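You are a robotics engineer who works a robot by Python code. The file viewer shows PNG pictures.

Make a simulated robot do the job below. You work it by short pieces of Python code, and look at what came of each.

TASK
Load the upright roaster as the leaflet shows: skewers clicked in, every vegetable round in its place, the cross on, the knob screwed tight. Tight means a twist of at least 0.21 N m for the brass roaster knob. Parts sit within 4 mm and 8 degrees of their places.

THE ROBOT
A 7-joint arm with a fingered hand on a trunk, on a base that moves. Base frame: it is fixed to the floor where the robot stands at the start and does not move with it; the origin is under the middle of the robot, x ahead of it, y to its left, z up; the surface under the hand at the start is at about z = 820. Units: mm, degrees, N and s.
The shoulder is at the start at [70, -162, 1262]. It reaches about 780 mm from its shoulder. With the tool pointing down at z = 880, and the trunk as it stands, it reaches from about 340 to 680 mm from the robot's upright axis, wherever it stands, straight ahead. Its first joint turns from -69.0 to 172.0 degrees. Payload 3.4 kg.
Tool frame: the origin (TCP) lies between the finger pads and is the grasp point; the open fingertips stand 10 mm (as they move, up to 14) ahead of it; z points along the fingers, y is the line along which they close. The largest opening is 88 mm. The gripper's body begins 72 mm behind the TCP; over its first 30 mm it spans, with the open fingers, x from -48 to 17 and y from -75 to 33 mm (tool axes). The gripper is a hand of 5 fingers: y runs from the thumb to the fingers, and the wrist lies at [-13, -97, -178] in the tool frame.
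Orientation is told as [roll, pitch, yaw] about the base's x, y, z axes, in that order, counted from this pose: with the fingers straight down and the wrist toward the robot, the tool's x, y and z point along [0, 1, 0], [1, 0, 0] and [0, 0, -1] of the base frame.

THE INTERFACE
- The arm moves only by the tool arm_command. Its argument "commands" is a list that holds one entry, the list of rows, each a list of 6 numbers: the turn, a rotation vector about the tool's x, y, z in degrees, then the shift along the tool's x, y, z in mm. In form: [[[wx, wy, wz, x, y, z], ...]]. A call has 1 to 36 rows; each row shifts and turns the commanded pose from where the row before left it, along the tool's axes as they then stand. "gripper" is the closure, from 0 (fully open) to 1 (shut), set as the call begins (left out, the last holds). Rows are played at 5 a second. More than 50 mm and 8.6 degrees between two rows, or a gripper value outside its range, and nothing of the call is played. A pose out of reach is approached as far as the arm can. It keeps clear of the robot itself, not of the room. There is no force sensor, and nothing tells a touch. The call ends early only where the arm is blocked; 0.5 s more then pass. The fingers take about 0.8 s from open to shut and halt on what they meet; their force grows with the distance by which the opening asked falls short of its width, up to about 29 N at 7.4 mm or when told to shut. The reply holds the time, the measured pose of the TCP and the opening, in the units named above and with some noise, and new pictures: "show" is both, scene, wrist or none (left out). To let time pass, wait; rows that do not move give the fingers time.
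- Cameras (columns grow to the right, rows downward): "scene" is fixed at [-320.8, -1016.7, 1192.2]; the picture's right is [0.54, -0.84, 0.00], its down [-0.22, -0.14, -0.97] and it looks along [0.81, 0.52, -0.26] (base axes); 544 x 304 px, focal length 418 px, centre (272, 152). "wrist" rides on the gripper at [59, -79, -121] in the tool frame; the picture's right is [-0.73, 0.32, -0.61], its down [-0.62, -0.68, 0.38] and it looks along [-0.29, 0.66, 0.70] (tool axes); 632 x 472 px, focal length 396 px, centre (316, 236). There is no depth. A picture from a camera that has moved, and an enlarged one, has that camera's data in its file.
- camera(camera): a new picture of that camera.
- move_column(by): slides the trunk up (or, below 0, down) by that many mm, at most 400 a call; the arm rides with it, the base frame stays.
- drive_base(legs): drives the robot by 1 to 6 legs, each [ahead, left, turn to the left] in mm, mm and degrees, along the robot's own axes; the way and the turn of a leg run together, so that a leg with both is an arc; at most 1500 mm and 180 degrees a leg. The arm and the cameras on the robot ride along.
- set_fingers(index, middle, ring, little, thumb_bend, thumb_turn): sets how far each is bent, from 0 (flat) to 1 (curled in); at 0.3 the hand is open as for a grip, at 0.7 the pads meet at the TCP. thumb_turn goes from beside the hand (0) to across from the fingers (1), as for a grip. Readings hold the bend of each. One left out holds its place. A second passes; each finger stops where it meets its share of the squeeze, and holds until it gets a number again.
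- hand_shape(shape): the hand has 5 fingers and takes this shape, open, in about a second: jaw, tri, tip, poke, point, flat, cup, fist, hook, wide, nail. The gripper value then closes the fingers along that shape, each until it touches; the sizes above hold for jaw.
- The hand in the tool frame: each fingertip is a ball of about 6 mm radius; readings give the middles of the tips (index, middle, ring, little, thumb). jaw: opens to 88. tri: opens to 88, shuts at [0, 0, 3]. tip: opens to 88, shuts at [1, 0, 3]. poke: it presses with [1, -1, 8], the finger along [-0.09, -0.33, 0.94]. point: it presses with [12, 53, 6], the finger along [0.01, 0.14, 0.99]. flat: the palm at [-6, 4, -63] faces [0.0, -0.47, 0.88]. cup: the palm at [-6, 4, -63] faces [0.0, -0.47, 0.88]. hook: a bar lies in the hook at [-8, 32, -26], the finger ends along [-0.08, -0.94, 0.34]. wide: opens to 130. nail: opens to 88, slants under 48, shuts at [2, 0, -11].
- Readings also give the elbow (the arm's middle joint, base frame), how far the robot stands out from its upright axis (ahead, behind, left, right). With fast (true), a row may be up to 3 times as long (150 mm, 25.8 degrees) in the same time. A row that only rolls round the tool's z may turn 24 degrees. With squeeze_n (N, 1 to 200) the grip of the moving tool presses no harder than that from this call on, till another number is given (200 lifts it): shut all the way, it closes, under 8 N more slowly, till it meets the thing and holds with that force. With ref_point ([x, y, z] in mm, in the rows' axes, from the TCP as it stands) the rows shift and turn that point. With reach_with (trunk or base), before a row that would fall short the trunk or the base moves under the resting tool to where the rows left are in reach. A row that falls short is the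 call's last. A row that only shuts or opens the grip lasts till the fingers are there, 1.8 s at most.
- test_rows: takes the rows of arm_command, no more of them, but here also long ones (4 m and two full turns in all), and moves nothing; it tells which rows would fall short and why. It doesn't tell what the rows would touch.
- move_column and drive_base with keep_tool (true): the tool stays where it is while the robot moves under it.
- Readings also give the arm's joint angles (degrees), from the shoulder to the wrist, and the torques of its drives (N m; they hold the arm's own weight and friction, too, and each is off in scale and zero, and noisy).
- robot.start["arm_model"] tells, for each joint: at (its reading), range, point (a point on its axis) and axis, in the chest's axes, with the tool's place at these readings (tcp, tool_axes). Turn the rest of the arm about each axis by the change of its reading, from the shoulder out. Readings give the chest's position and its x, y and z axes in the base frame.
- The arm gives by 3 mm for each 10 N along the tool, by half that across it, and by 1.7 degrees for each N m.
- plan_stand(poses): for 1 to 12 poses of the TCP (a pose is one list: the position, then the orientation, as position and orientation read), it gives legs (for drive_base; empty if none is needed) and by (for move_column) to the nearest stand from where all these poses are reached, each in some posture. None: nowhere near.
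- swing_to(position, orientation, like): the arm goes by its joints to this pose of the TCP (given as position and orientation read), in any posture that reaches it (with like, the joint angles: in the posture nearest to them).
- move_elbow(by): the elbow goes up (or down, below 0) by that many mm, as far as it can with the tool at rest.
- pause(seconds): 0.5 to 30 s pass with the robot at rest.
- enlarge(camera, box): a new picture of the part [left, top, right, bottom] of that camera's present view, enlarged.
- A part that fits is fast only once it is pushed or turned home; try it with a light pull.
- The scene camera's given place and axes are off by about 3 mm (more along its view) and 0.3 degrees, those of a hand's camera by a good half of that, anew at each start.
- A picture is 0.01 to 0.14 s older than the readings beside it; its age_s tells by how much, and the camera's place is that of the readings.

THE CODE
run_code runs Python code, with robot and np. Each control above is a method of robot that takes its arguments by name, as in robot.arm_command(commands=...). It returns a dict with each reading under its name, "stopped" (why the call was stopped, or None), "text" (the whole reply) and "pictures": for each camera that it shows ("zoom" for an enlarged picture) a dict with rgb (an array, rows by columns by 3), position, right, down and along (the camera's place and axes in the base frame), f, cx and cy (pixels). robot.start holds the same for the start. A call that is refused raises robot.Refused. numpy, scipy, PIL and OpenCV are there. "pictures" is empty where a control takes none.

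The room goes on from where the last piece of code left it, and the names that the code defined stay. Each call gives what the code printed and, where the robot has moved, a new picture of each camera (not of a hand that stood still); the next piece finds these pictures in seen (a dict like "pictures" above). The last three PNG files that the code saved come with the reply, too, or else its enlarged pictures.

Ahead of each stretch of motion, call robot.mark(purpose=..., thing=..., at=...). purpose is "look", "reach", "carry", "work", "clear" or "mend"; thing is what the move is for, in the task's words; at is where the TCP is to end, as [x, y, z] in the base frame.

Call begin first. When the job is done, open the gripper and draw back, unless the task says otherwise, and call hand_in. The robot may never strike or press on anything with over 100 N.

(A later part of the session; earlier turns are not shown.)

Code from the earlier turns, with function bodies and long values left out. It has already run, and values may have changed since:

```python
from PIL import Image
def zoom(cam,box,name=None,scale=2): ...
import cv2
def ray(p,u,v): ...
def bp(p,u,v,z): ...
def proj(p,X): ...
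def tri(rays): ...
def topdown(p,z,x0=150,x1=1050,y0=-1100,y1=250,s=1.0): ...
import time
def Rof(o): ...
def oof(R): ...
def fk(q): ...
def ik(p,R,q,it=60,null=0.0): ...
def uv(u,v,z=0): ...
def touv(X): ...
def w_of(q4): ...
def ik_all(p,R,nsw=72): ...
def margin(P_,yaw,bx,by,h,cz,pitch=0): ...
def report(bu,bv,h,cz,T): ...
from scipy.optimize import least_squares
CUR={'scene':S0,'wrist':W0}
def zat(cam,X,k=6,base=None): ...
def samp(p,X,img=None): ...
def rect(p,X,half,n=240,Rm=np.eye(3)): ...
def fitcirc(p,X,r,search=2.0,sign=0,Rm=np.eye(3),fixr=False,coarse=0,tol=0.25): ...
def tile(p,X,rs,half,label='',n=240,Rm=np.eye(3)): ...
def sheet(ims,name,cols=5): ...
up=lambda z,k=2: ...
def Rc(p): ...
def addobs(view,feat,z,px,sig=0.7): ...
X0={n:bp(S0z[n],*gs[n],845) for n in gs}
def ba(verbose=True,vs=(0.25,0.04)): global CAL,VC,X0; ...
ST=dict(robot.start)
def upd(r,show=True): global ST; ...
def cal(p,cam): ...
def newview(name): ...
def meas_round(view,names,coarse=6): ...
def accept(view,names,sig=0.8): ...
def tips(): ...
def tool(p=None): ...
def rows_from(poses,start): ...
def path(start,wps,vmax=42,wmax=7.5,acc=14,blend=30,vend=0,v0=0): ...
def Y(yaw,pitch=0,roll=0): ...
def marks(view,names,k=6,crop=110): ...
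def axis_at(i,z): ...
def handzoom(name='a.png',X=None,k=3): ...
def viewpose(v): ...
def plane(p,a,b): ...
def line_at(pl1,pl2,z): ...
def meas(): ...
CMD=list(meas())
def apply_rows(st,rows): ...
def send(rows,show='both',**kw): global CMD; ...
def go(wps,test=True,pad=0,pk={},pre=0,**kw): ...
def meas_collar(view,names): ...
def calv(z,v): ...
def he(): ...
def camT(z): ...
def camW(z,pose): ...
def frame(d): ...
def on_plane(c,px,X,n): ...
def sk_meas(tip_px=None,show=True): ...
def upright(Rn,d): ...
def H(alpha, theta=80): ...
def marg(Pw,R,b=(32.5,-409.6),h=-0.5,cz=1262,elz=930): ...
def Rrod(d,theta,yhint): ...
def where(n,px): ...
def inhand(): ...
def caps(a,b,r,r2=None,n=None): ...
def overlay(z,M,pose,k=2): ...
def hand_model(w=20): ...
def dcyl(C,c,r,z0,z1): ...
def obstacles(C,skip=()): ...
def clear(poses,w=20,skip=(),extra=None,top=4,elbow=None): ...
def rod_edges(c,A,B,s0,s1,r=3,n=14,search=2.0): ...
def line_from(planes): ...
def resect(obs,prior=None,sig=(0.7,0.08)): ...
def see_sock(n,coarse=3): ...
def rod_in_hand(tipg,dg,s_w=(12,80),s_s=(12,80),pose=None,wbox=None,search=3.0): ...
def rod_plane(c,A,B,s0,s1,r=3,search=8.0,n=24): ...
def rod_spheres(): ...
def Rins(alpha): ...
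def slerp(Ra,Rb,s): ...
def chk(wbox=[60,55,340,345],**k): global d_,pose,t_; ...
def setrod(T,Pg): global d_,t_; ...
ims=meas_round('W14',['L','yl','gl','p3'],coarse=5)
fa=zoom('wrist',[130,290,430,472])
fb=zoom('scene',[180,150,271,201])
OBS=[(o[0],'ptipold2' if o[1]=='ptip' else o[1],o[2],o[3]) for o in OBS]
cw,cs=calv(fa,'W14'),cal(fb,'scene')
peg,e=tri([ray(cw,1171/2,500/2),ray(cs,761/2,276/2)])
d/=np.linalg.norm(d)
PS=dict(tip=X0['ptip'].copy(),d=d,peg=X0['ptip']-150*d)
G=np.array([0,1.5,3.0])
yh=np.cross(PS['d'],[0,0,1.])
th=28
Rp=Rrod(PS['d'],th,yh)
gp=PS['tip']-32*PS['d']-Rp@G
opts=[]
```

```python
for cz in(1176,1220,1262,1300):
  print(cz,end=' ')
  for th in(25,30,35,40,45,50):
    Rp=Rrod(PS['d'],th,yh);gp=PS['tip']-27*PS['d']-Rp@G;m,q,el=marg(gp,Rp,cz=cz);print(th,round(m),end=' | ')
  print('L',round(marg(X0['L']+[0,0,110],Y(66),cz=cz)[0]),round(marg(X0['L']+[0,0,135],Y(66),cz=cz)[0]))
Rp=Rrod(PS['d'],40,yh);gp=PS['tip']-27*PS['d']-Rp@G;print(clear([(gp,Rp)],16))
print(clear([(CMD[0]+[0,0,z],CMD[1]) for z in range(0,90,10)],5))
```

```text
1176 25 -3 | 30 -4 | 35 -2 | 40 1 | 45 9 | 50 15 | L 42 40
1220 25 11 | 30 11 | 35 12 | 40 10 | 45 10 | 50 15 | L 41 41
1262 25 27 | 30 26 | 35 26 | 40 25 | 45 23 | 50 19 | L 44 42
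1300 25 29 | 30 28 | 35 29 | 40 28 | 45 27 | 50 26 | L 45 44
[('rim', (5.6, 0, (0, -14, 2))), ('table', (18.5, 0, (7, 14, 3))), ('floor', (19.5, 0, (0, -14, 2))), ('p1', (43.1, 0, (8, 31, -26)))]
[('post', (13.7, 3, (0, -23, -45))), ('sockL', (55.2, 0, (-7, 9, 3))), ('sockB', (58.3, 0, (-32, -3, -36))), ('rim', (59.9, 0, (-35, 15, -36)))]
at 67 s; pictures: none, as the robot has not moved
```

```python
th=27;Rp=Rrod(PS['d'],th,yh);gp=PS['tip']-28*PS['d']-Rp@G
robot.mark(purpose='mend',thing='skewer lying in the pan',at=[float(v) for v in gp.round()])
c0=np.array(ST['chest position']);r=upd(robot.move_column(by=90));CMD[0]=CMD[0]+[0,0,ST['chest position'][2]-c0[2]];print(CMD[0])
pre=gp+Rp@np.array([0,0,-8])+[0,0,12]
opts=[]
for p2_ in((505,-325,1000),(490,-315,975),(470,-300,950)):
    for s in(0.35,0.45,0.55):
        wps=[(np.array(p2_,float),slerp(CMD[1],Rp,s),None,45),(pre+[-5,2,18],Rp,None,14),(pre,Rp,10)]
        ps=path(CMD,wps,vmax=36,wmax=8,acc=12);c=clear(ps[1:],20,top=2);opts.append((c[0][1][0],p2_,s,len(ps),c,wps))
opts.sort(key=lambda a:(-min(a[0],14),a[3]))
for b_ in opts[:2]:print(b_[:5])
r=go(opts[0][5],pk=dict(vmax=36,wmax=8,acc=12),gripper=0.8,squeeze_n=15);print(ST['fingertips'],ST['elbow'])
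```

```text
t 68.8 pos [530.7, -367.0, 1000.1] ori [63.2, -2.7, 42.3] w 0.1 stop None q [57.2, 26.2, -70.9, 66.4, 134.1, -53.8, -15.7] chest [32.6, -412.1, 1266.9]
[ 531.77 -366.59 1004.97]
(20.8, (505, -325, 1000), 0.35, 19, [('rim', (20.8, 17, (0, -16, 2))), ('post', (25.7, 0, (1, -25, -36)))])
(20.8, (505, -325, 1000), 0.45, 19, [('rim', (20.8, 17, (0, -16, 2))), ('post', (25.5, 0, (1, -25, -36)))])
t 73.8 n 19 at [ 444.34 -307.67  863.87] [-55.61  -0.35  66.27] err [-0.32  0.03 -3.91  0.48  0.23  0.17] w 16.6 stop None q [33.5, 9.9, -93.1, 99.2, -30.0, -73.7, 16.8] cz 1267.0
[[7.0, 13.7, 4.4], [-7.1, 14.4, 3.5], [-20.4, -5.4, -47.0], [-29.8, -7.4, -52.3], [-0.2, -15.3, 1.8]] [268.3, -602.4, 1006.6]
at 74 s; pictures: scene, wrist
```

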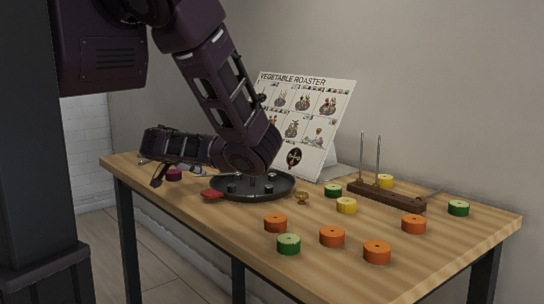

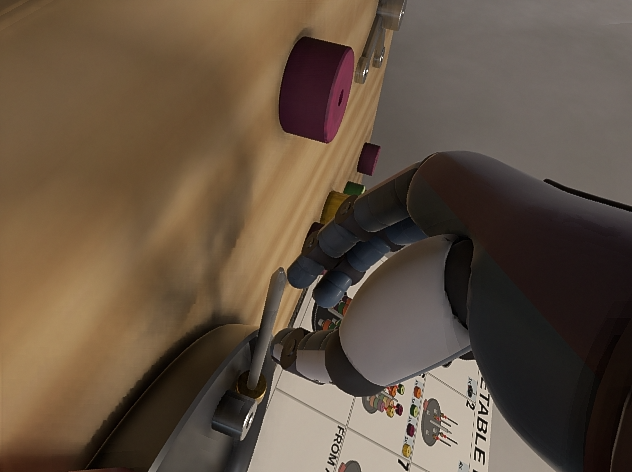

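```python
CMD[0]=CMD[0]+[0,0,-3.0]
pose=meas();p,R=pose;zw=zoom('wrist',[220,240,340,420]);c=camW(zw,pose);im=up(zw).copy()
for s in(0,28,60,90,122):cv2.drawMarker(im,tuple(int(2*v) for v in proj(c,PS['tip']-s*PS['d'])),(0,255,255),0,9)
Image.fromarray(im[:,300:1000]).save('a.png')
print(rod_plane(c,PS['tip'],PS['peg'],12,60,search=4)[1:],R.T@(PS['tip']-p))
```

```text
(array([-0.37, -0.54,  2.91]), 0.35) [19.32  1.59 -9.04]
at 74 s; pictures: a.png
```

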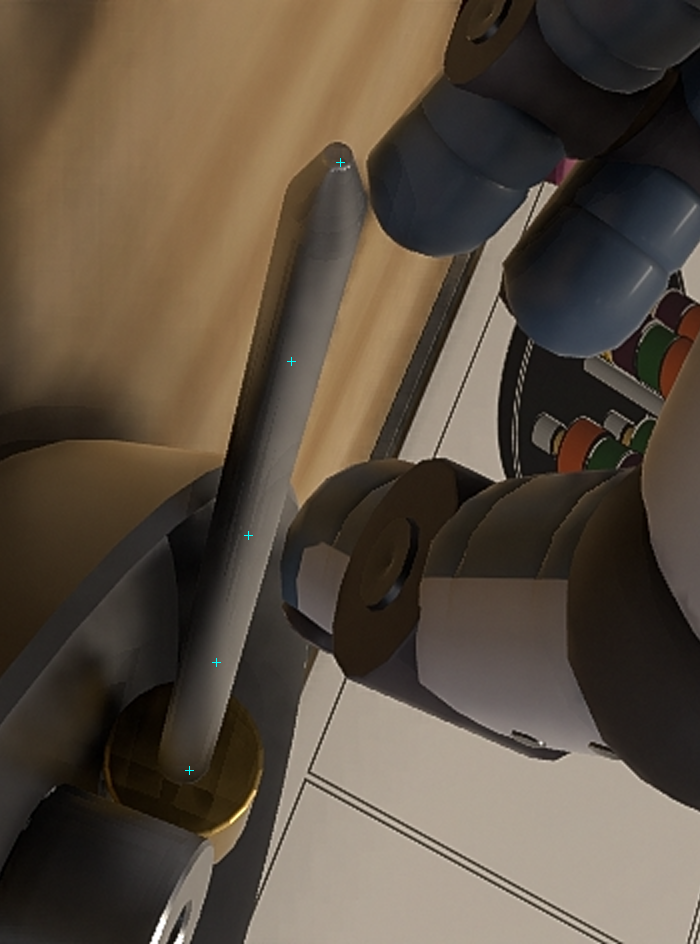

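```python
delta=gp-p;print(delta)
r=go([(CMD[0]+delta,CMD[1],7)],pk=dict(acc=5),pad=1)
p,R=meas();SKT,SKD=R.T@(PS['tip']-p),R.T@PS['d'];print(SKT,SKD,SKT-28*SKD)
za=zoom('wrist',[235,225,375,400])
r=send([[0]*6]*7,gripper=1.0,squeeze_n=4);print(ST['fingertips'],ST['bend'])
zb=zoom('wrist',[235,225,375,400]);sheet([up(za)[:,250:1000],up(zb)[:,250:1000]],'a.png')
```

```text
[  6.37  -2.72 -12.55]
t 75.0 n 5 at [ 450.76 -309.07  852.29] [-56.05  -0.12  66.29] err [-0.27  1.36  0.05  0.09 -0.07  0.18] w 16.6 stop None q [30.6, 9.9, -90.0, 96.1, -32.2, -69.7, 15.4] cz 1267.3
[ 13.22   0.36 -21.  ] [ 0.45  0.   -0.89] [0.53 0.26 3.95]
t 76.9 n 7 at [ 450.56 -309.17  852.3 ] [-56.04  -0.12  66.27] err [-0.47  1.26  0.07  0.1  -0.06  0.16] w 0.1 stop None q [30.6, 9.9, -90.0, 96.2, -32.2, -69.8, 15.4] cz 1267.3
[[7.9, 2.1, 4.5], [-8.3, 3.0, 2.4], [-20.8, -5.8, -51.9], [-31.5, -5.1, -56.1], [-0.9, -7.4, 3.4]] [0.68, 0.71, 0.99, 1.0, 0.7, 1.0]
at 77 s; pictures: scene, wrist, a.png
```

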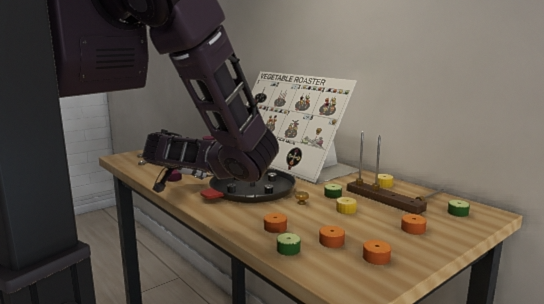

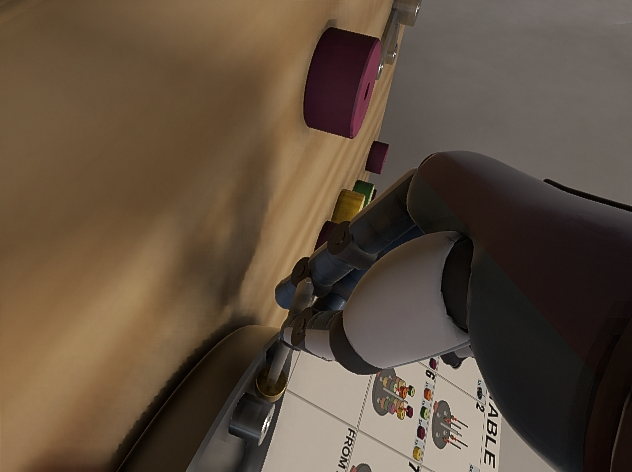

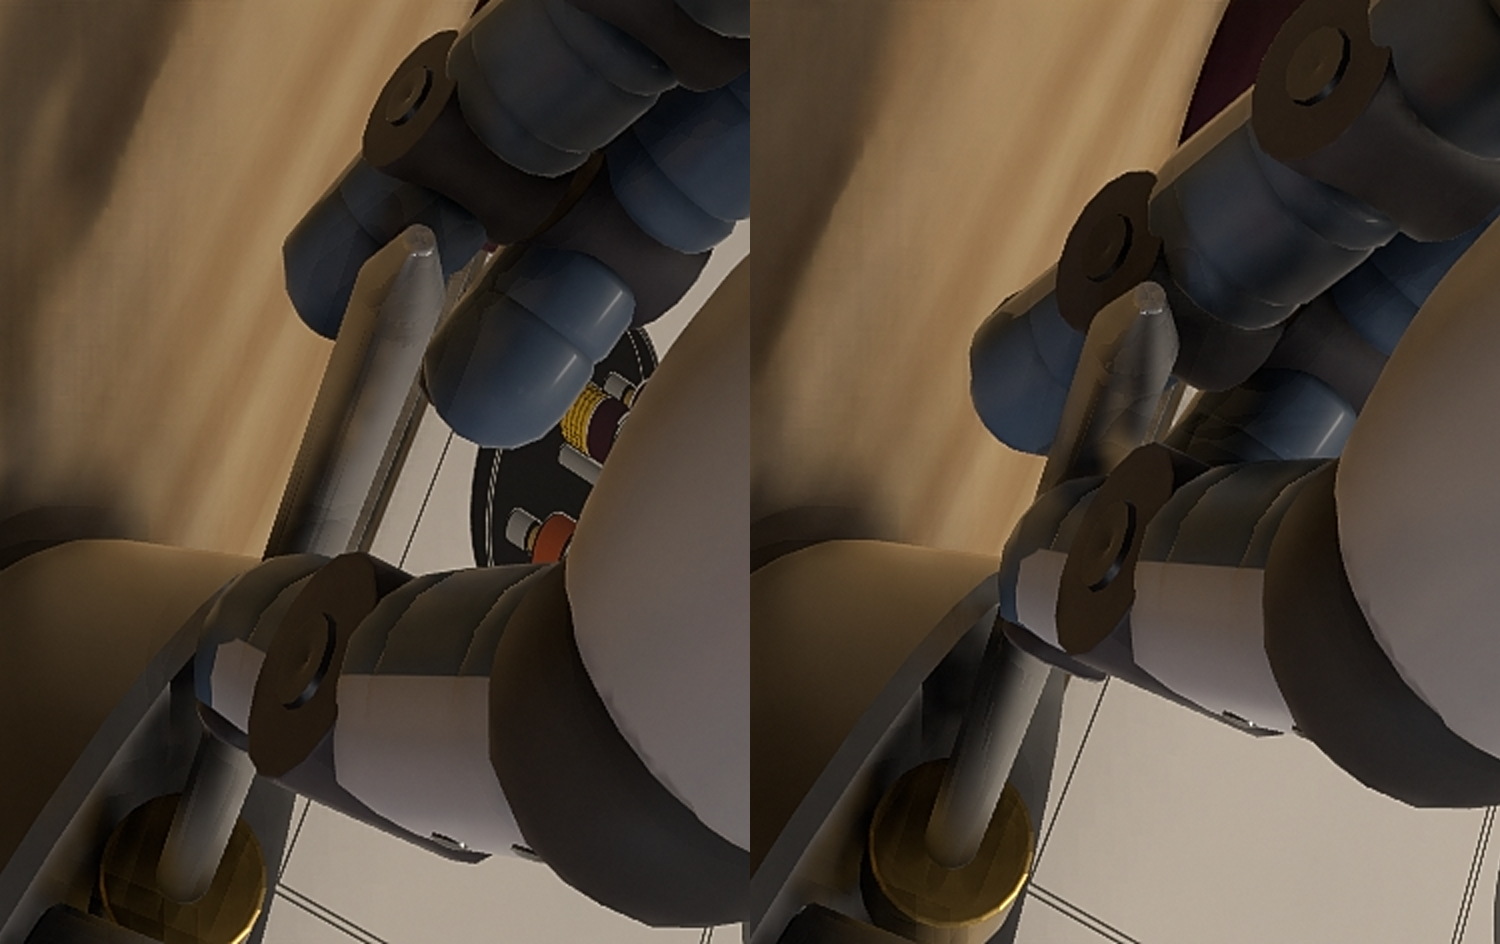

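```python
dh=np.r_[PS['d'][:2],0];dh/=np.linalg.norm(dh);E0=PS['peg'].copy();off=CMD[0]-gp
def arc_pose(i,th):
    a=np.radians(i);d=dh*np.cos(a)+np.array([0,0,np.sin(a)])
    E=np.r_[E0[:2]+dh[:2]*5*(i-7)/83,827.5+max(9*np.cos(a)-13*np.sin(a),3*np.cos(a))+0.5]
    Rr=Rrod(d,th,yh);return E+122*d-Rr@G+off,Rr
def arc(i0,i1,n):
    s=(1-np.cos(np.linspace(0,np.pi,n+1)[1:]))/2*0.5+np.linspace(0,1,n+1)[1:]*0.5
    return [arc_pose(i,27*max(0,(80-i)/73)) for i in i0+(i1-i0)*s]
ps=arc(7,48,8);print(clear(arc(7,90,12),4));rows=rows_from(ps,CMD);print(np.array(rows)[0],robot.test_rows(commands=[rows])['text'][:60])
robot.mark(purpose='carry',thing='skewer for the left socket',at=[530,-365,953])
r=send(rows,gripper=1.0,squeeze_n=3);print(ST['fingertips'],ST['bend'])
zc_=zoom('wrist',[210,225,375,400]);Image.fromarray(up(zc_)[:,200:1050]).save('a.png')
```

```text
[('rim', (13.4, 0, (0, -8, 2))), ('table', (26.7, 0, (7, 8, 3))), ('floor', (28.4, 0, (0, -8, 2))), ('post', (40.5, 10, (0, -28, -63)))]
[ 0.01  2.13  0.   -6.22  0.   -3.06] every row is in reach
fingertips at the last pose, as now be
t 79.0 n 8 at [ 484.47 -326.08  924.74] [-30.03  -0.24  66.29] err [-1.28 -0.27  0.56  0.27  0.02  0.19] w 0.1 stop None q [41.7, 16.0, -73.4, 108.7, 11.4, -70.9, 5.3] cz 1267.3
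[[7.9, 2.0, 3.0], [-8.3, 3.0, 2.4], [-20.8, -5.8, -51.9], [-31.5, -5.1, -56.1], [-2.1, -7.2, 1.1]] [0.69, 0.71, 0.99, 1.0, 0.7, 1.0]
at 79 s; pictures: scene, wrist, a.png
```

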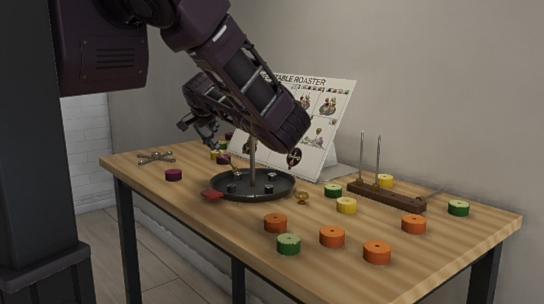

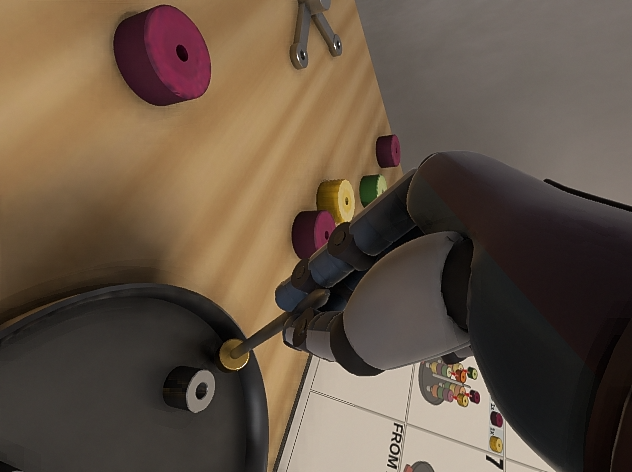

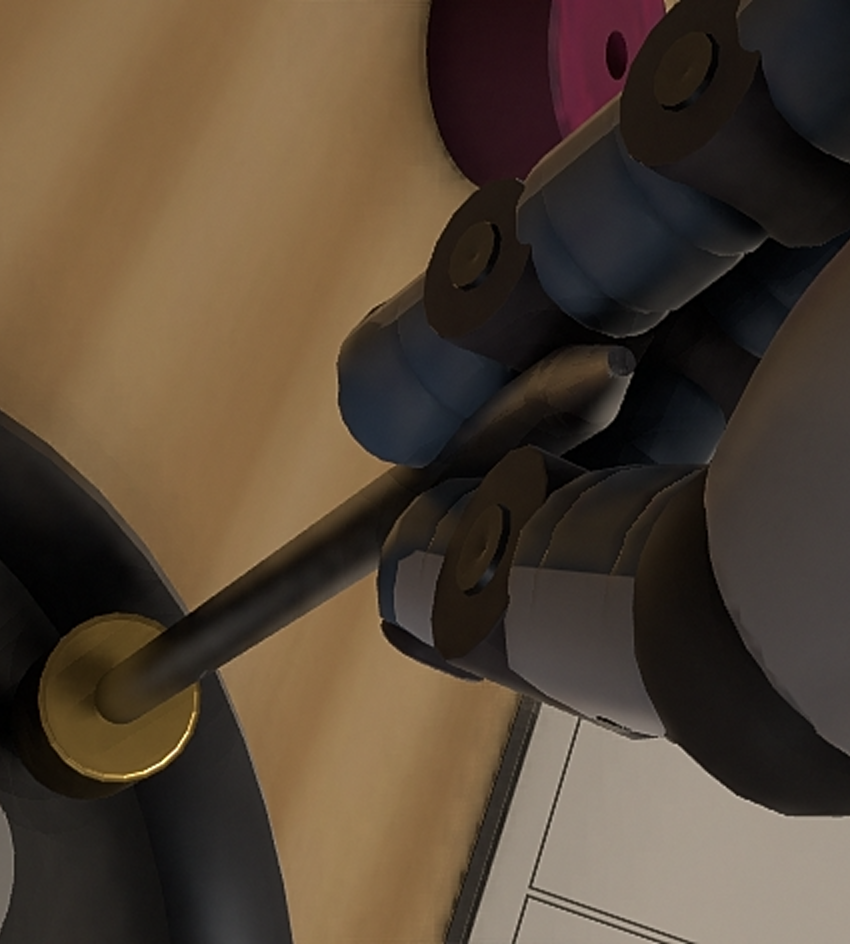

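```python
def rod_from_px(ct,tip_px,cc,col_px,gp_=np.array([0,0.7,3.0])):
    o,d1=ray(ct,*tip_px);_,d2=ray(cc,*col_px);best=None
    for a in np.arange(100,175,0.1):
        T=o+d1*a;b=a*(d1@d2);q=122**2-a*a+b*b
        if q<0:continue
        C=o+d2*(b+np.sqrt(q));d=(T-C)/122;e=np.linalg.norm(np.cross(gp_-C,d))
        if best is None or e<best[0]:best=(e,T,C,d)
    e,T,C,d=best;print('tip',T,'col',C,'dir',d,'stub %.1f miss %.2f'%((T-gp_)@d,e));return T,C,d
c=camT(zc_);T,C,d=rod_from_px(c,((622+200)/2,361/2),c,((120+200)/2,696/2));p,R=meas();print('peg',p+R@(C-28*d),R@d)
```

```text
tip [  4.8   -1.55 -20.67] col [-16.88  11.09  98.72] dir [ 0.18 -0.1  -0.98] stub 24.2 miss 0.56
peg [ 565.39 -345.89  826.55] [-0.63  0.16  0.76]
at 79 s; pictures: none, as the robot has not moved
```

```python
E0=np.array([563.,-349,830]);off=CMD[0]-arc_pose(48,27*32/73)[0]+off
def arc2(s):
    i=48+42*s;pp,Rr=arc_pose(i,27*32/73*(1-s));return pp-np.r_[off[:2]-[1.2,0.3],0]*s+[0,0,2.5*s],Rr
s=(1-np.cos(np.linspace(0,np.pi,9)[1:]))/2*0.5+np.linspace(0,1,9)[1:]*0.5
ps=[arc2(a) for a in s];print(ps[-1][0],oof(ps[-1][1]),clear(ps,4));rows=rows_from(ps,CMD);print(robot.test_rows(commands=[rows])['text'][:40])
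r=send(rows);print(ST['fingertips'],ST['bend'])
zc_=zoom('wrist',[190,225,375,400]);Image.fromarray(up(zc_)[:,100:1150]).save('a.png')
p,R=meas();zs=zat('scene',p-[0,0,60],4);Image.fromarray(up(zs)).save('b.png')
```

```text
[ 559.02 -348.05  956.41] [ 0.   0.  66.1] [('post', (48.9, 5, (0, -28, -63))), ('rim', (74.1, 0, (7, 8, 3))), ('sockL', (85.6, 0, (0, -8, 2))), ('floor', (90.6, 0, (7, 8, 3)))]
every row is in reach
fingertips at the 
t 81.7 n 8 at [ 558.47 -347.67  955.13] [ 0.37 -0.06 66.26] err [-0.55  0.37 -1.28  0.21  0.31  0.16] w 0.1 stop None q [54.3, 15.3, -59.9, 81.4, 61.9, -64.9, -14.9] cz 1268.3
[[7.9, 2.0, 3.0], [-8.3, 3.0, 2.4], [-20.8, -5.8, -51.9], [-31.5, -5.1, -56.1], [-2.1, -7.2, 1.1]] [0.69, 0.71, 0.99, 1.0, 0.7, 1.0]
at 82 s; pictures: scene, wrist, a.png, b.png
```

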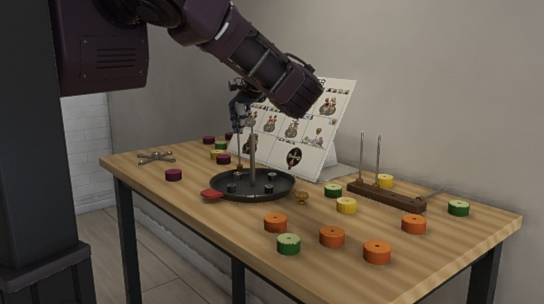

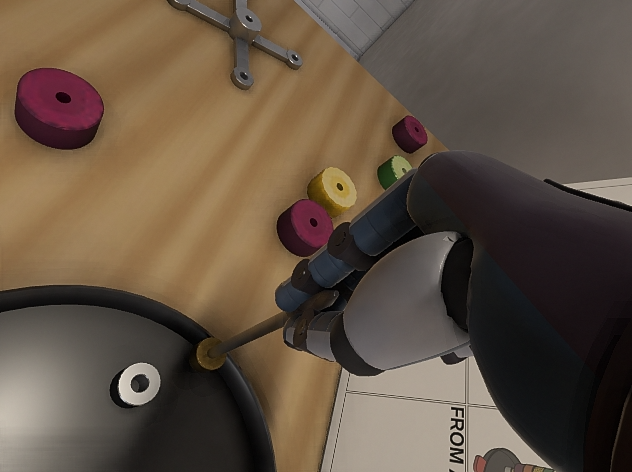

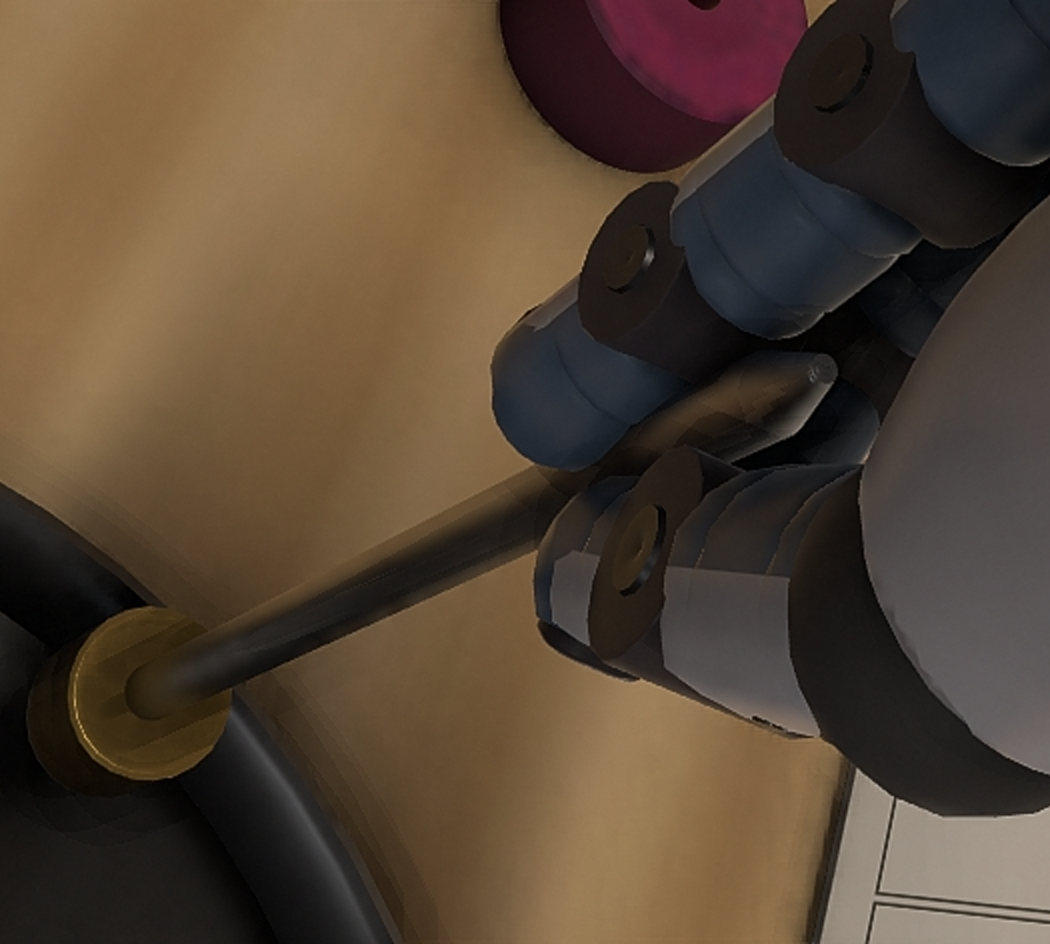

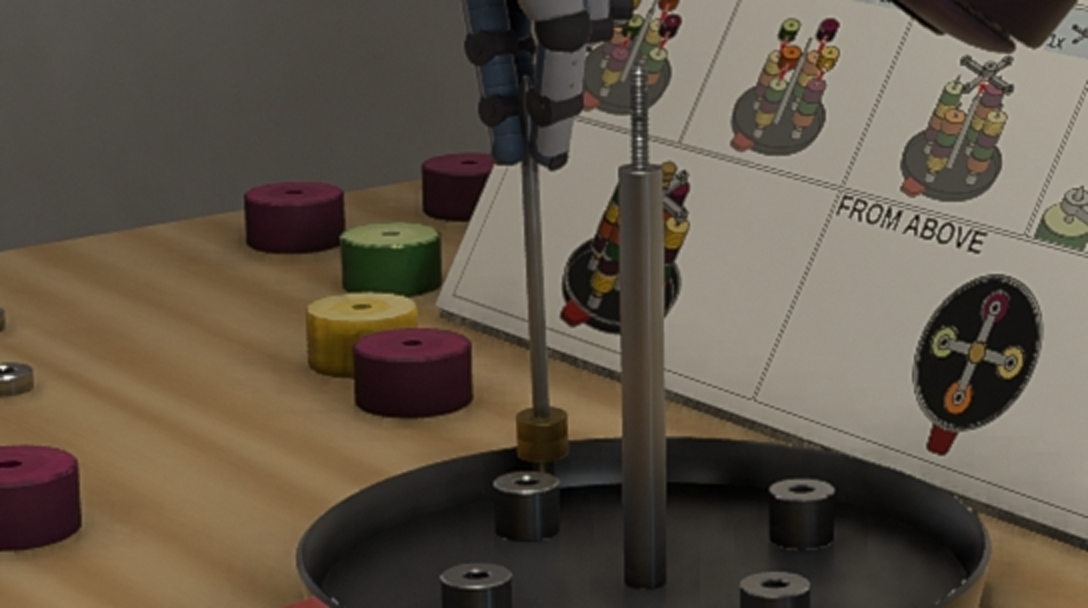

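```python
o1,t1=see_sock('L');pose=resect([o1]);p,R=pose
c=camW(zc_,pose);cs=cal(zs,'scene')
Cw,e=tri([ray(c,(152+100)/2,692/2),ray(cs,541.5/2,415/2)]);print(Cw,e)
o,d1=ray(c,(822+100)/2,373/2);b=(Cw-o)@d1;Tw=o+d1*(b-np.sqrt(122**2-np.linalg.norm(Cw-o)**2+b*b));print(Tw,proj(cs,Tw)*2)
SK=dict(tip=R.T@(Tw-p),col=R.T@(Cw-p));SK['d']=(SK['tip']-SK['col'])/122;SK['peg']=SK['col']-28*SK['d'];print(SK,p+R@SK['peg'],R@SK['d'])
rod_from_px(camT(zc_),((822+100)/2,373/2),camT(zc_),((152+100)/2,692/2))
```

```text
resect [-0.06 -0.41 -0.07 -0.01  0.    0.  ] res [-0.03  0.11]
[ 563.43 -346.12  856.86] [0.07, 0.07]
[ 555.01 -348.95  978.54] [525.41  75.94]
{'tip': array([  2.91,  -2.14, -23.47]), 'col': array([-4.43,  3.72, 98.17]), 'd': array([ 0.06, -0.05, -1.  ]), 'peg': array([ -6.11,   5.07, 126.09])} [ 565.36 -345.47  828.94] [-0.07 -0.02  1.  ]
tip [  1.48  -0.16 -20.98] col [ -5.11   4.74 100.75] dir [ 0.05 -0.04 -1.  ] stub 24.0 miss 0.21
at 82 s; pictures: 388_zoom.png
```

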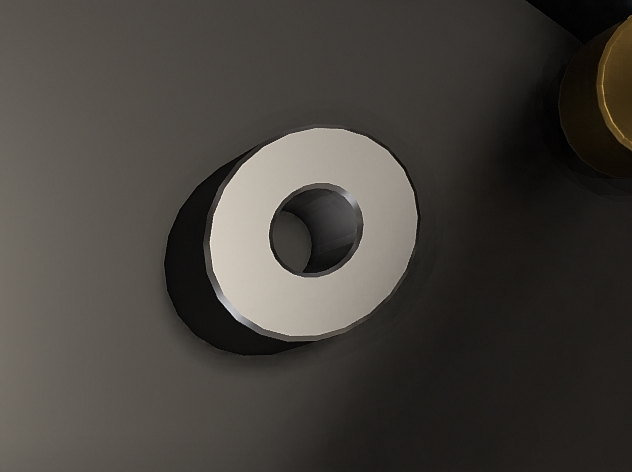

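```python
RL=upright(CMD[1],SK['d']);err=p-CMD[0]
hov=X0['L']+[0,0,5]-RL@SK['peg']-err;print(hov,oof(RL))
r=go([(CMD[0]+[-2,-1,27],CMD[1],9,10),(hov+[0,0,2],RL,12,3),(hov,RL,4)],pk=dict(acc=4,vmax=14,wmax=3),pad=1);print(ST['fingertips'])
def look_peg(n,tipguess=None):
    global pose
    p,R=meas();zc_=zat('wrist',p+R@SK['col'],5,camW(CUR['wrist'],(p,R)));zs=zat('scene',X0[n]+[0,0,18],6);zt=zat('wrist',p+R@SK['tip'],6,camW(CUR['wrist'],(p,R)))
    return zc_,zs,zt
zc_,zs,zt=look_peg('L');sheet([zc_['rgb'],zt['rgb']],'a.png');Image.fromarray(up(zs,4)[300:900,750:1400]).save('b.png')
```

```text
[ 533.23 -363.65  977.04] [ 3.45  2.75 66.18]
t 83.8 n 9 at [ 531.85 -363.63  975.87] [ 3.98  2.68 66.22] err [-1.37  0.03 -1.17  0.28  0.45  0.01] w 0.1 stop None q [57.7, 20.1, -63.2, 88.6, 67.5, -68.4, -8.4] cz 1266.9
[[6.4, -1.6, 2.6], [-8.3, 3.0, 2.4], [-20.8, -5.8, -51.9], [-31.5, -5.1, -56.1], [0.5, -3.7, 1.2]]
at 84 s; pictures: scene, wrist, a.png, b.png
```

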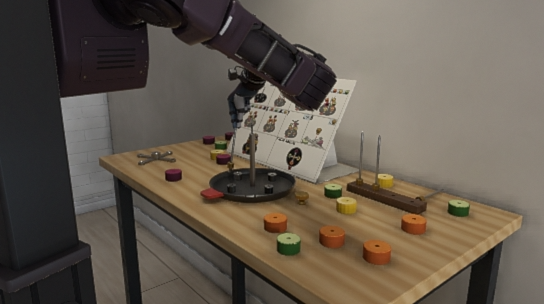

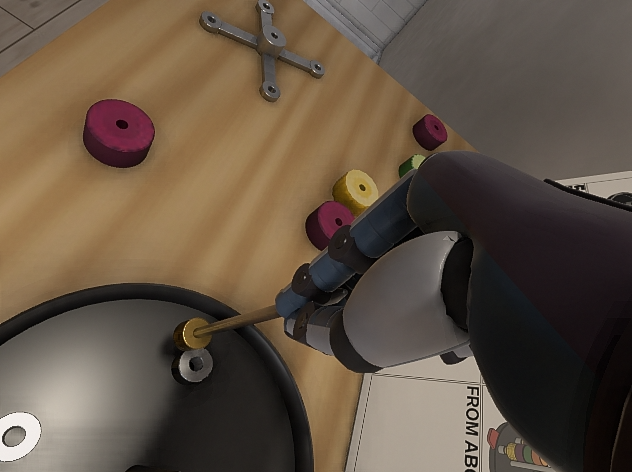

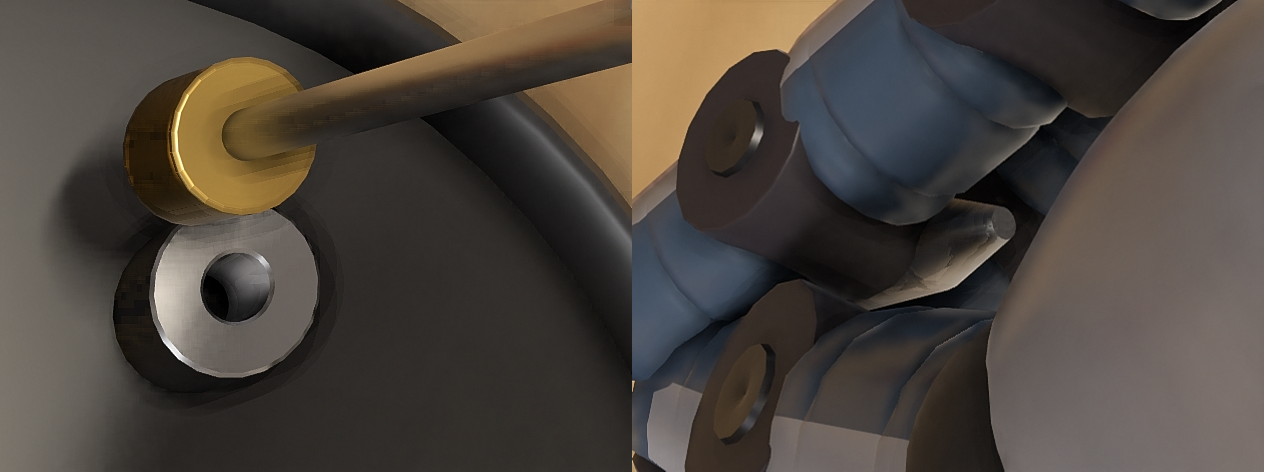

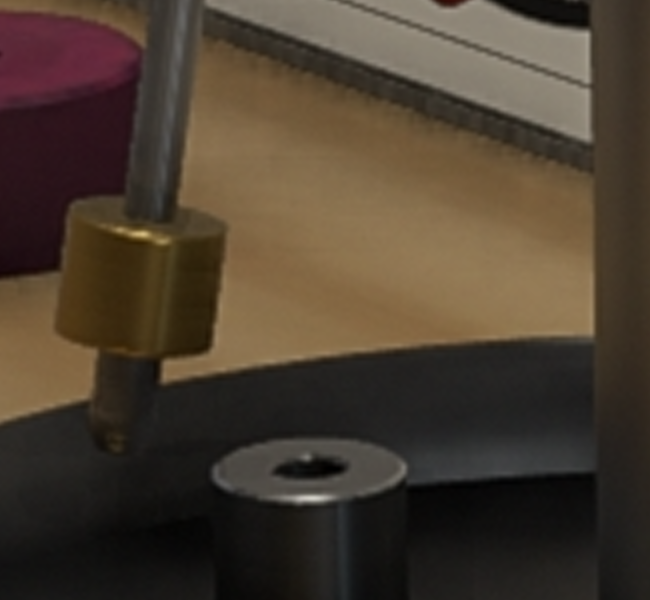

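```python
o1,t1=see_sock('L');pose=resect([o1]);p,R=pose
def sk_fix(pose,zc_,col_px,zt,tip_px,zs,peg_px,scol_px=None):
    """fit the held skewer to collar and tip (hand camera) and peg end, collar (scene camera)"""
    p,R=pose;cw,ct,cs=camW(zc_,pose),camW(zt,pose),cal(zs,'scene')
    def f(x):
        C=x[:3];d=np.r_[x[3:5],1];d/=np.linalg.norm(d)
        r=[(proj(cw,C)-col_px)/1.5,(proj(ct,C+122*d)-tip_px)/3]
        if peg_px is not None:r.append((proj(cs,C-27.5*d)-peg_px)/0.7)
        if scol_px is not None:r.append((proj(cs,C)-scol_px)/0.7)
        return np.concatenate(r)
    so=least_squares(f,np.r_[p+R@SK['col'],0,0]);C=so.x[:3];d=np.r_[so.x[3:5],1];d/=np.linalg.norm(d)
    SK.update(col=R.T@(C-p),d=R.T@d);SK.update(tip=SK['col']+122*SK['d'],peg=SK['col']-28*SK['d'])
    print('res',so.fun,'peg',C-28*d,'tilt',np.degrees(d[:2]),'tool: tip',SK['tip'],'at z=3',SK['tip']-SK['d']*(SK['tip'][2]-3)/SK['d'][2]);return C,d
C,d=sk_fix(pose,zc_,(244,135),zt,(1003-632,222),zs,((108+750)/4,(447+300)/4),((148+750)/4,(216+300)/4))
print(X0['L'],proj(cal(zs,'scene'),X0['L'])*4-[750,300])
```

```text
resect [ 0.07  0.4   0.09  0.01 -0.   -0.  ] res [ 0.04 -0.14]
res [-2.48 -4.51  0.41  0.66  5.86  1.08  2.08 -0.84] peg [ 515.19 -349.77  848.1 ] tilt [ 8.38 -4.06] tool: tip [ -2.19   3.75 -20.54] at z=3 [0.02 4.98 3.  ]
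[ 530.84 -364.    844.36] [309.48 470.52]
at 84 s; pictures: 395_zoom.png
```

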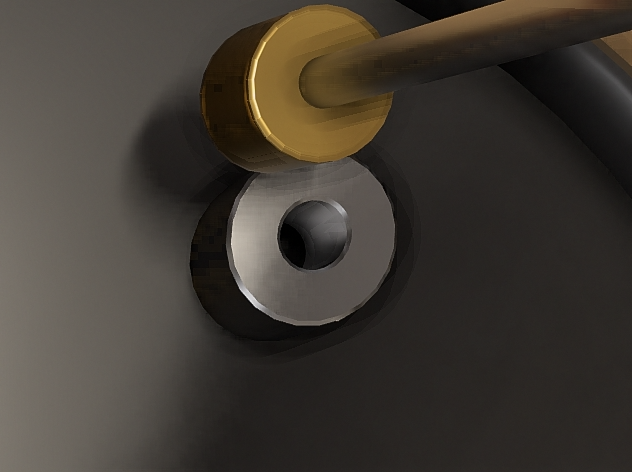

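```python
time.sleep(1.0);CUR['wrist']=robot.camera(camera='wrist')['pictures']['wrist']
zc_,zs,zt=look_peg('L');sheet([zc_['rgb'],zt['rgb']],'a.png');Image.fromarray(up(zs,4)[300:900,750:1400]).save('b.png')
print(zc_['age_s'],zs['age_s'],zc_['position'],zt['position'],[(k,zc_[k],zt[k]) for k in('f','cx','cy')])
```

```text
0.088 0.074 [ 457.2 -410.3 1104.3] [ 457.2 -410.3 1104.3] [('f', 1985.8, 2360.4), ('cx', 912.9, 137.1), ('cy', -245.5, -97.9)]
at 84 s; pictures: a.png, b.png
```

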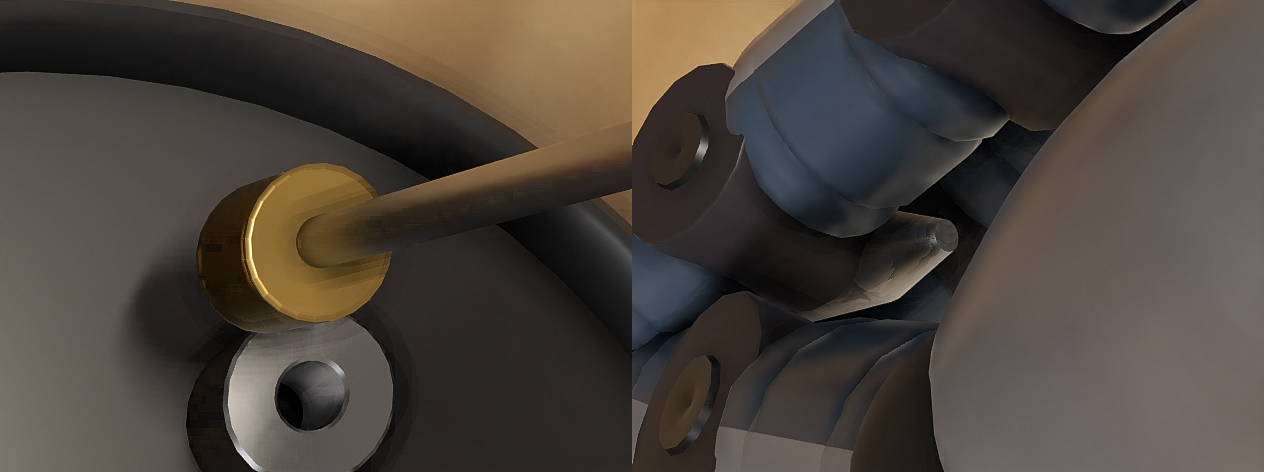

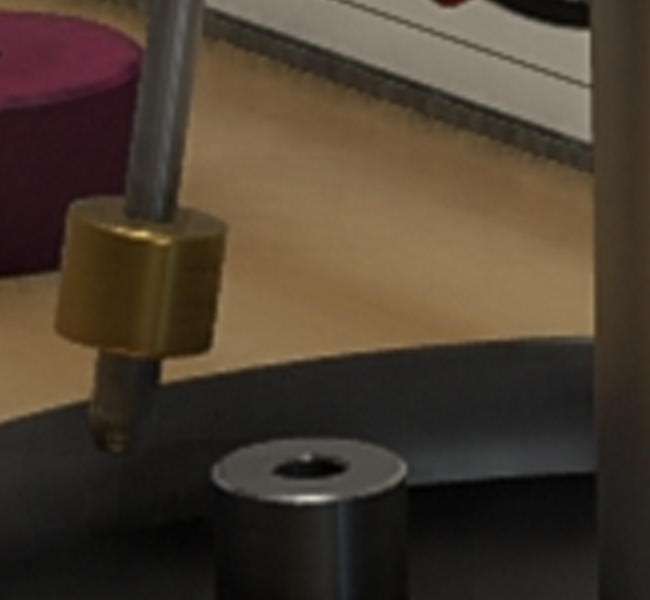

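```python
C,d=sk_fix(pose,zc_,(318,241),zt,(945-632,234),zs,None,((149+750)/4,(216+300)/4))
cs=cal(zs,'scene');print([proj(cs,C-s*d)*4-[750,300] for s in(-22,0,15,28)])
cw=camW(zc_,pose);c,r_,e=fitcirc(cw,C,8.88,1.2,-1,Rm=frame(d));print(c,r_,e,proj(cw,c))
```

```text
res [-0.87 -1.54 -0.    0.    3.21  0.01] peg [ 515.64 -350.18  847.75] tilt [ 8.22 -3.82] tool: tip [ -2.15   3.96 -20.31] at z=3 [-0.06  5.12  3.  ]
[array([180.75,  25.37]), array([157.99, 216.03]), array([142.57, 345.27]), array([129.26, 456.78])]
[ 520.24 -352.3   875.3 ] 8.964365254683436 0.04449548197488647 [321.06 241.88]
at 84 s; pictures: none, as the robot has not moved
```

```python
def ring(im,c,X,r,d=np.array([0,0,1.]),k=1,o=(0,0),col=(0,255,255)):
    F=frame(d)
    for a in np.linspace(0,2*np.pi,28,endpoint=False):
        u,v=proj(c,X+r*(np.cos(a)*F[:,0]+np.sin(a)*F[:,1]))*k-o;cv2.circle(im,(int(round(u)),int(round(v))),1,col,-1)
def show_peg(n,pose,zc_,zs,C,d,name='a.png'):
    cw,cs=camW(zc_,pose),cal(zs,'scene');a=zc_['rgb'].copy();o=(proj(cs,X0[n]+[0,0,14])*4-[300,236]).astype(int);b=up(zs,4)[o[1]:o[1]+472,o[0]:o[0]+600].copy()
    for im,c,k,oo in((a,cw,1,(0,0)),(b,cs,4,o)):
        ring(im,c,X0[n],10.85,k=k,o=oo);ring(im,c,X0[n],4.2,k=k,o=oo);ring(im,c,C,8.9,d,k,oo);ring(im,c,C-15*d,8.9,d,k,oo,(255,0,255));ring(im,c,C-26*d,3.7,d,k,oo,(255,0,0))
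    sheet([a,b],name)
show_peg('L',pose,zc_,zs,C,d)
```

```text
at 84 s; pictures: a.png
```

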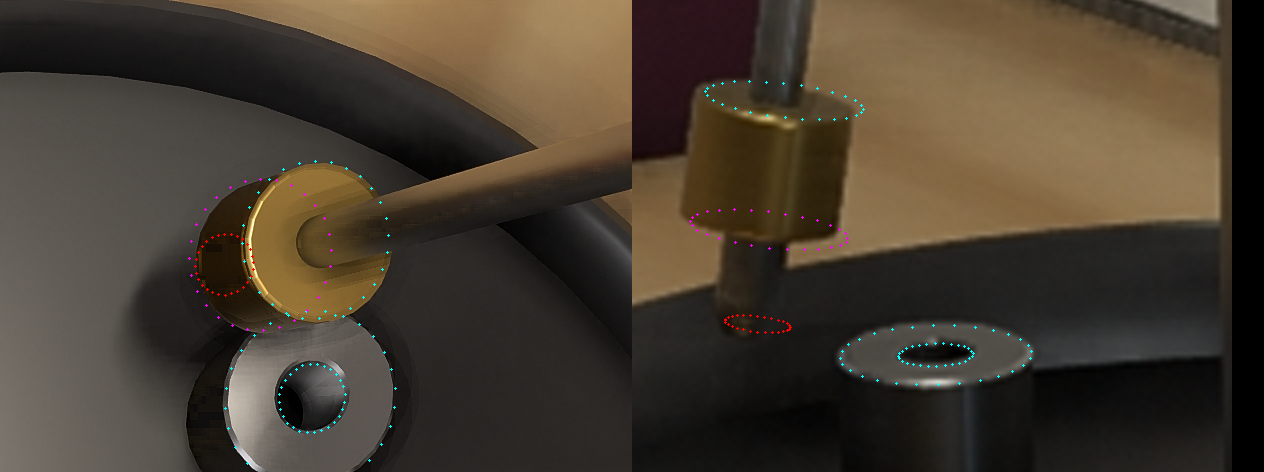

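```python
r=upd(robot.pause(seconds=0.5),False);print(ST['fingertips']);CUR['wrist']=robot.camera(camera='wrist')['pictures']['wrist']
o1,t1=see_sock('L');pose=resect([o1]);p,R=pose
zc_,zs,zt=look_peg('L');show_peg('L',pose,zc_,zs,C,d);Image.fromarray(zt['rgb']).save('b.png')
```

```text
[[6.6, -0.8, 2.1], [-8.3, 3.0, 2.4], [-20.8, -5.8, -51.9], [-31.5, -5.1, -56.1], [-0.3, -4.2, 1.0]]
resect [-0.1   0.31  0.02  0.01  0.   -0.  ] res [-0.03 -0.12]
at 84 s; pictures: scene, wrist, a.png, b.png
```

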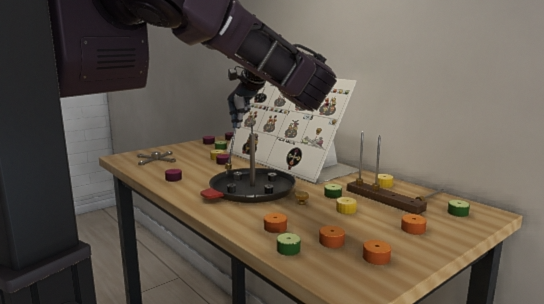

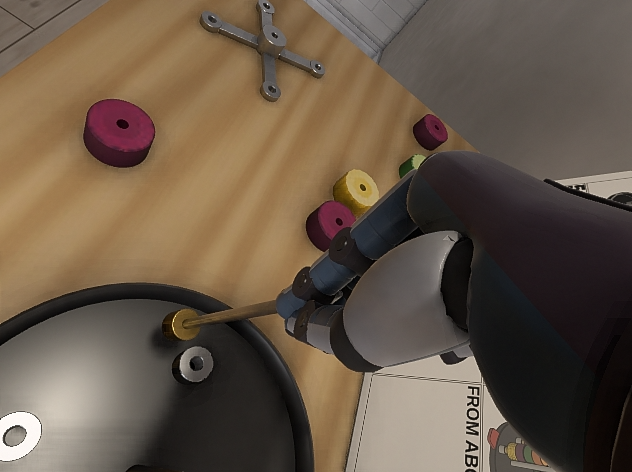

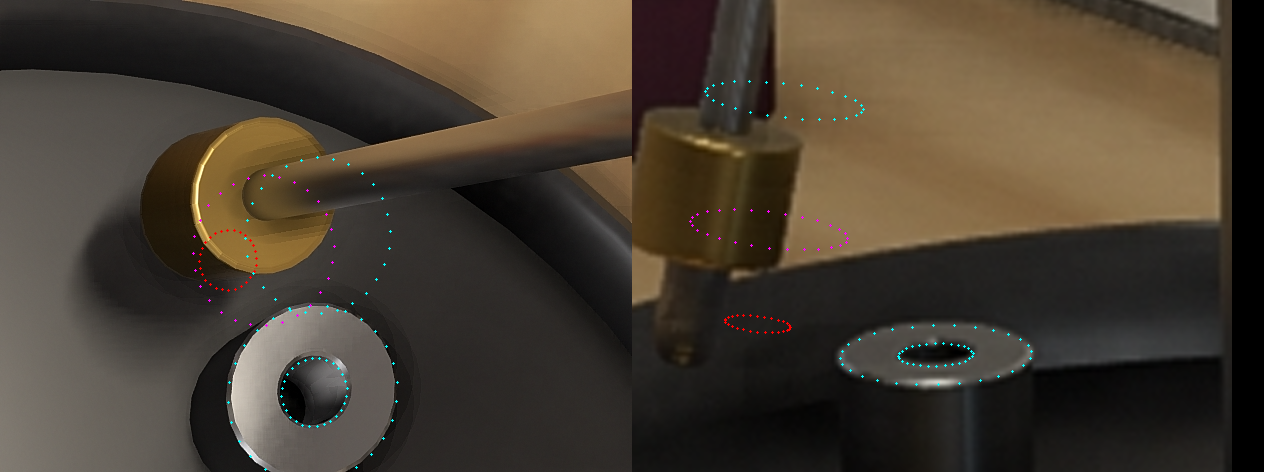

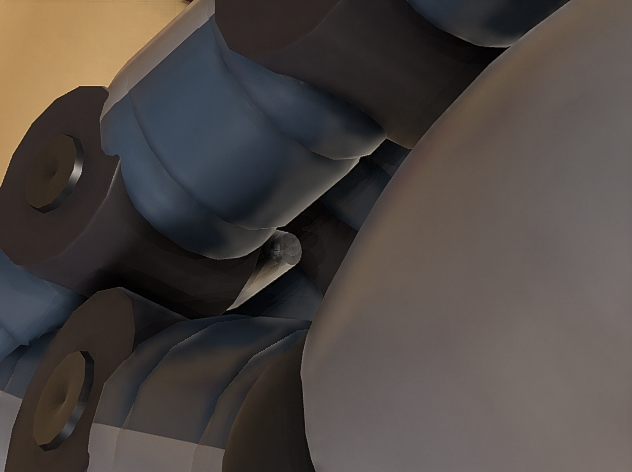

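```python
o=(proj(cal(zs,'scene'),X0['L']+[0,0,14])*4-[300,236]).astype(int)
C,d=sk_fix(pose,zc_,(265,195),zt,(286,247),zs,None,((721-632+o[0])/4,(129+o[1])/4))
show_peg('L',pose,zc_,zs,C,d);print(zc_['age_s'],zs['age_s'])
z3=zat('scene',p);Image.fromarray(up(z3,4)[250:950,750:1450]).save('b.png')
```

```text
res [ 0.06  0.12 -0.    0.   -0.23 -0.01] peg [ 507.82 -345.14  845.62] tilt [11.3 -5.6] tool: tip [ -2.6    4.86 -16.62] at z=3 [0.41 5.97 3.  ]
0.1 0.085
at 84 s; pictures: a.png, b.png
```

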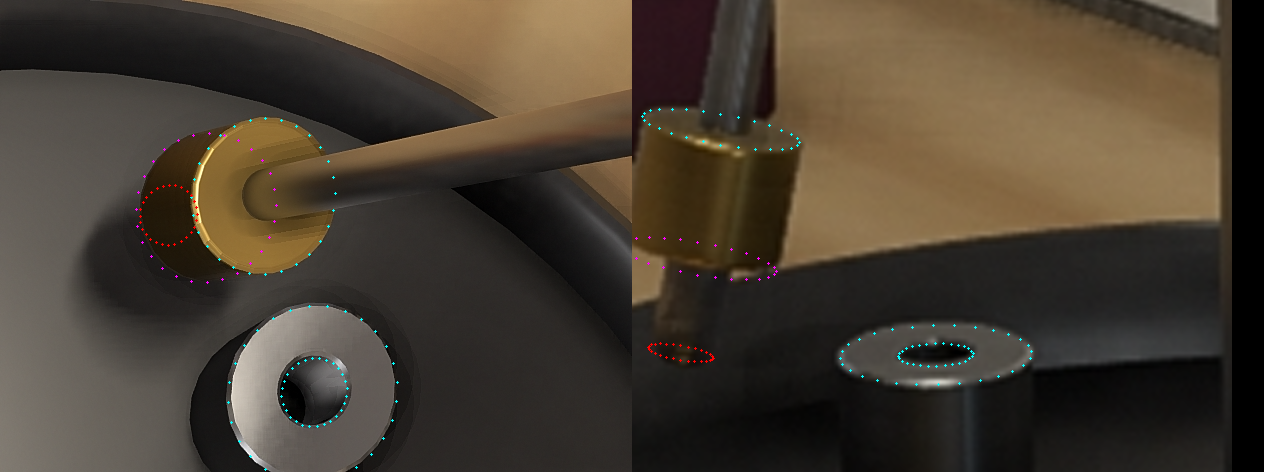

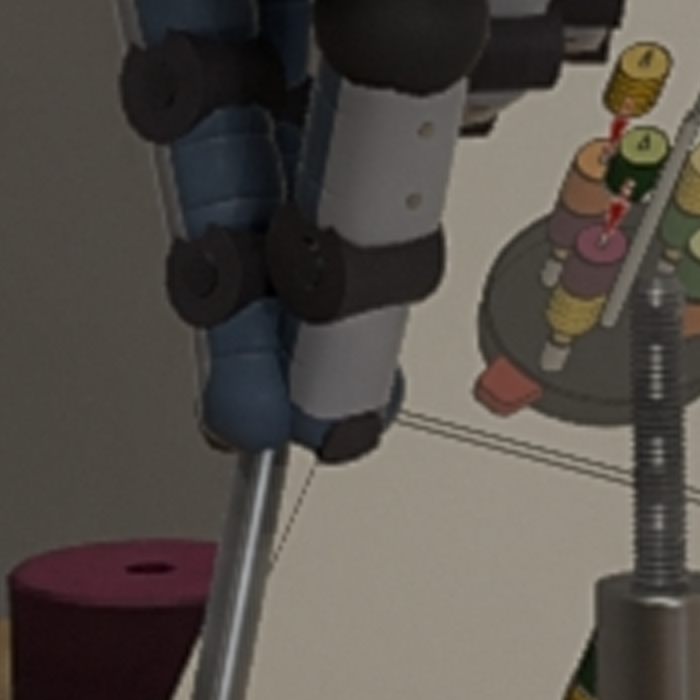

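```python
def to_peg(n,pose,h,frac=1.0):
    p,R=pose;Ru=slerp(R,upright(R,SK['d']),frac);dR=Ru@R.T
    return CMD[0]+(X0[n]+[0,0,h]-Ru@SK['peg']-p),dR@CMD[1]
pt,Rt=to_peg('L',pose,4.0,0.8);print(pt-CMD[0],oof(Rt))
mid=CMD[0]+(pt-CMD[0])*0.35+[0,0,3.5]
ps=[(mid,slerp(CMD[1],Rt,0.3)),(CMD[0]+(pt-CMD[0])*0.75+[0,0,2],slerp(CMD[1],Rt,0.75)),(pt,Rt)]
r=send(rows_from(ps,CMD));print(ST['fingertips'])
o1,t1=see_sock('L');pose=resect([o1]);p,R=pose
zc_,zs,zt=look_peg('L');show_peg('L',pose,zc_,zs,p+R@SK['col'],R@SK['d']);Image.fromarray(zt['rgb']).save('b.png')
```

```text
[ 2.01 -8.45  5.91] [-6.72  3.16 65.66]
t 85.2 n 3 at [ 533.45 -371.7   982.03] [-6.15  3.   65.81] err [-1.79  0.41 -0.91  0.38  0.46  0.13] w 0.1 stop None q [58.1, 22.2, -65.7, 96.4, 57.2, -68.6, -3.8] cz 1266.9
[[6.7, 0.3, 2.7], [-8.3, 3.0, 2.4], [-20.8, -5.8, -51.9], [-31.5, -5.1, -56.1], [0.2, -3.2, 1.2]]
resect [ 0.66 -0.46  0.14 -0.01 -0.02 -0.  ] res [0.2  0.21]
at 85 s; pictures: scene, wrist, a.png, b.png
```

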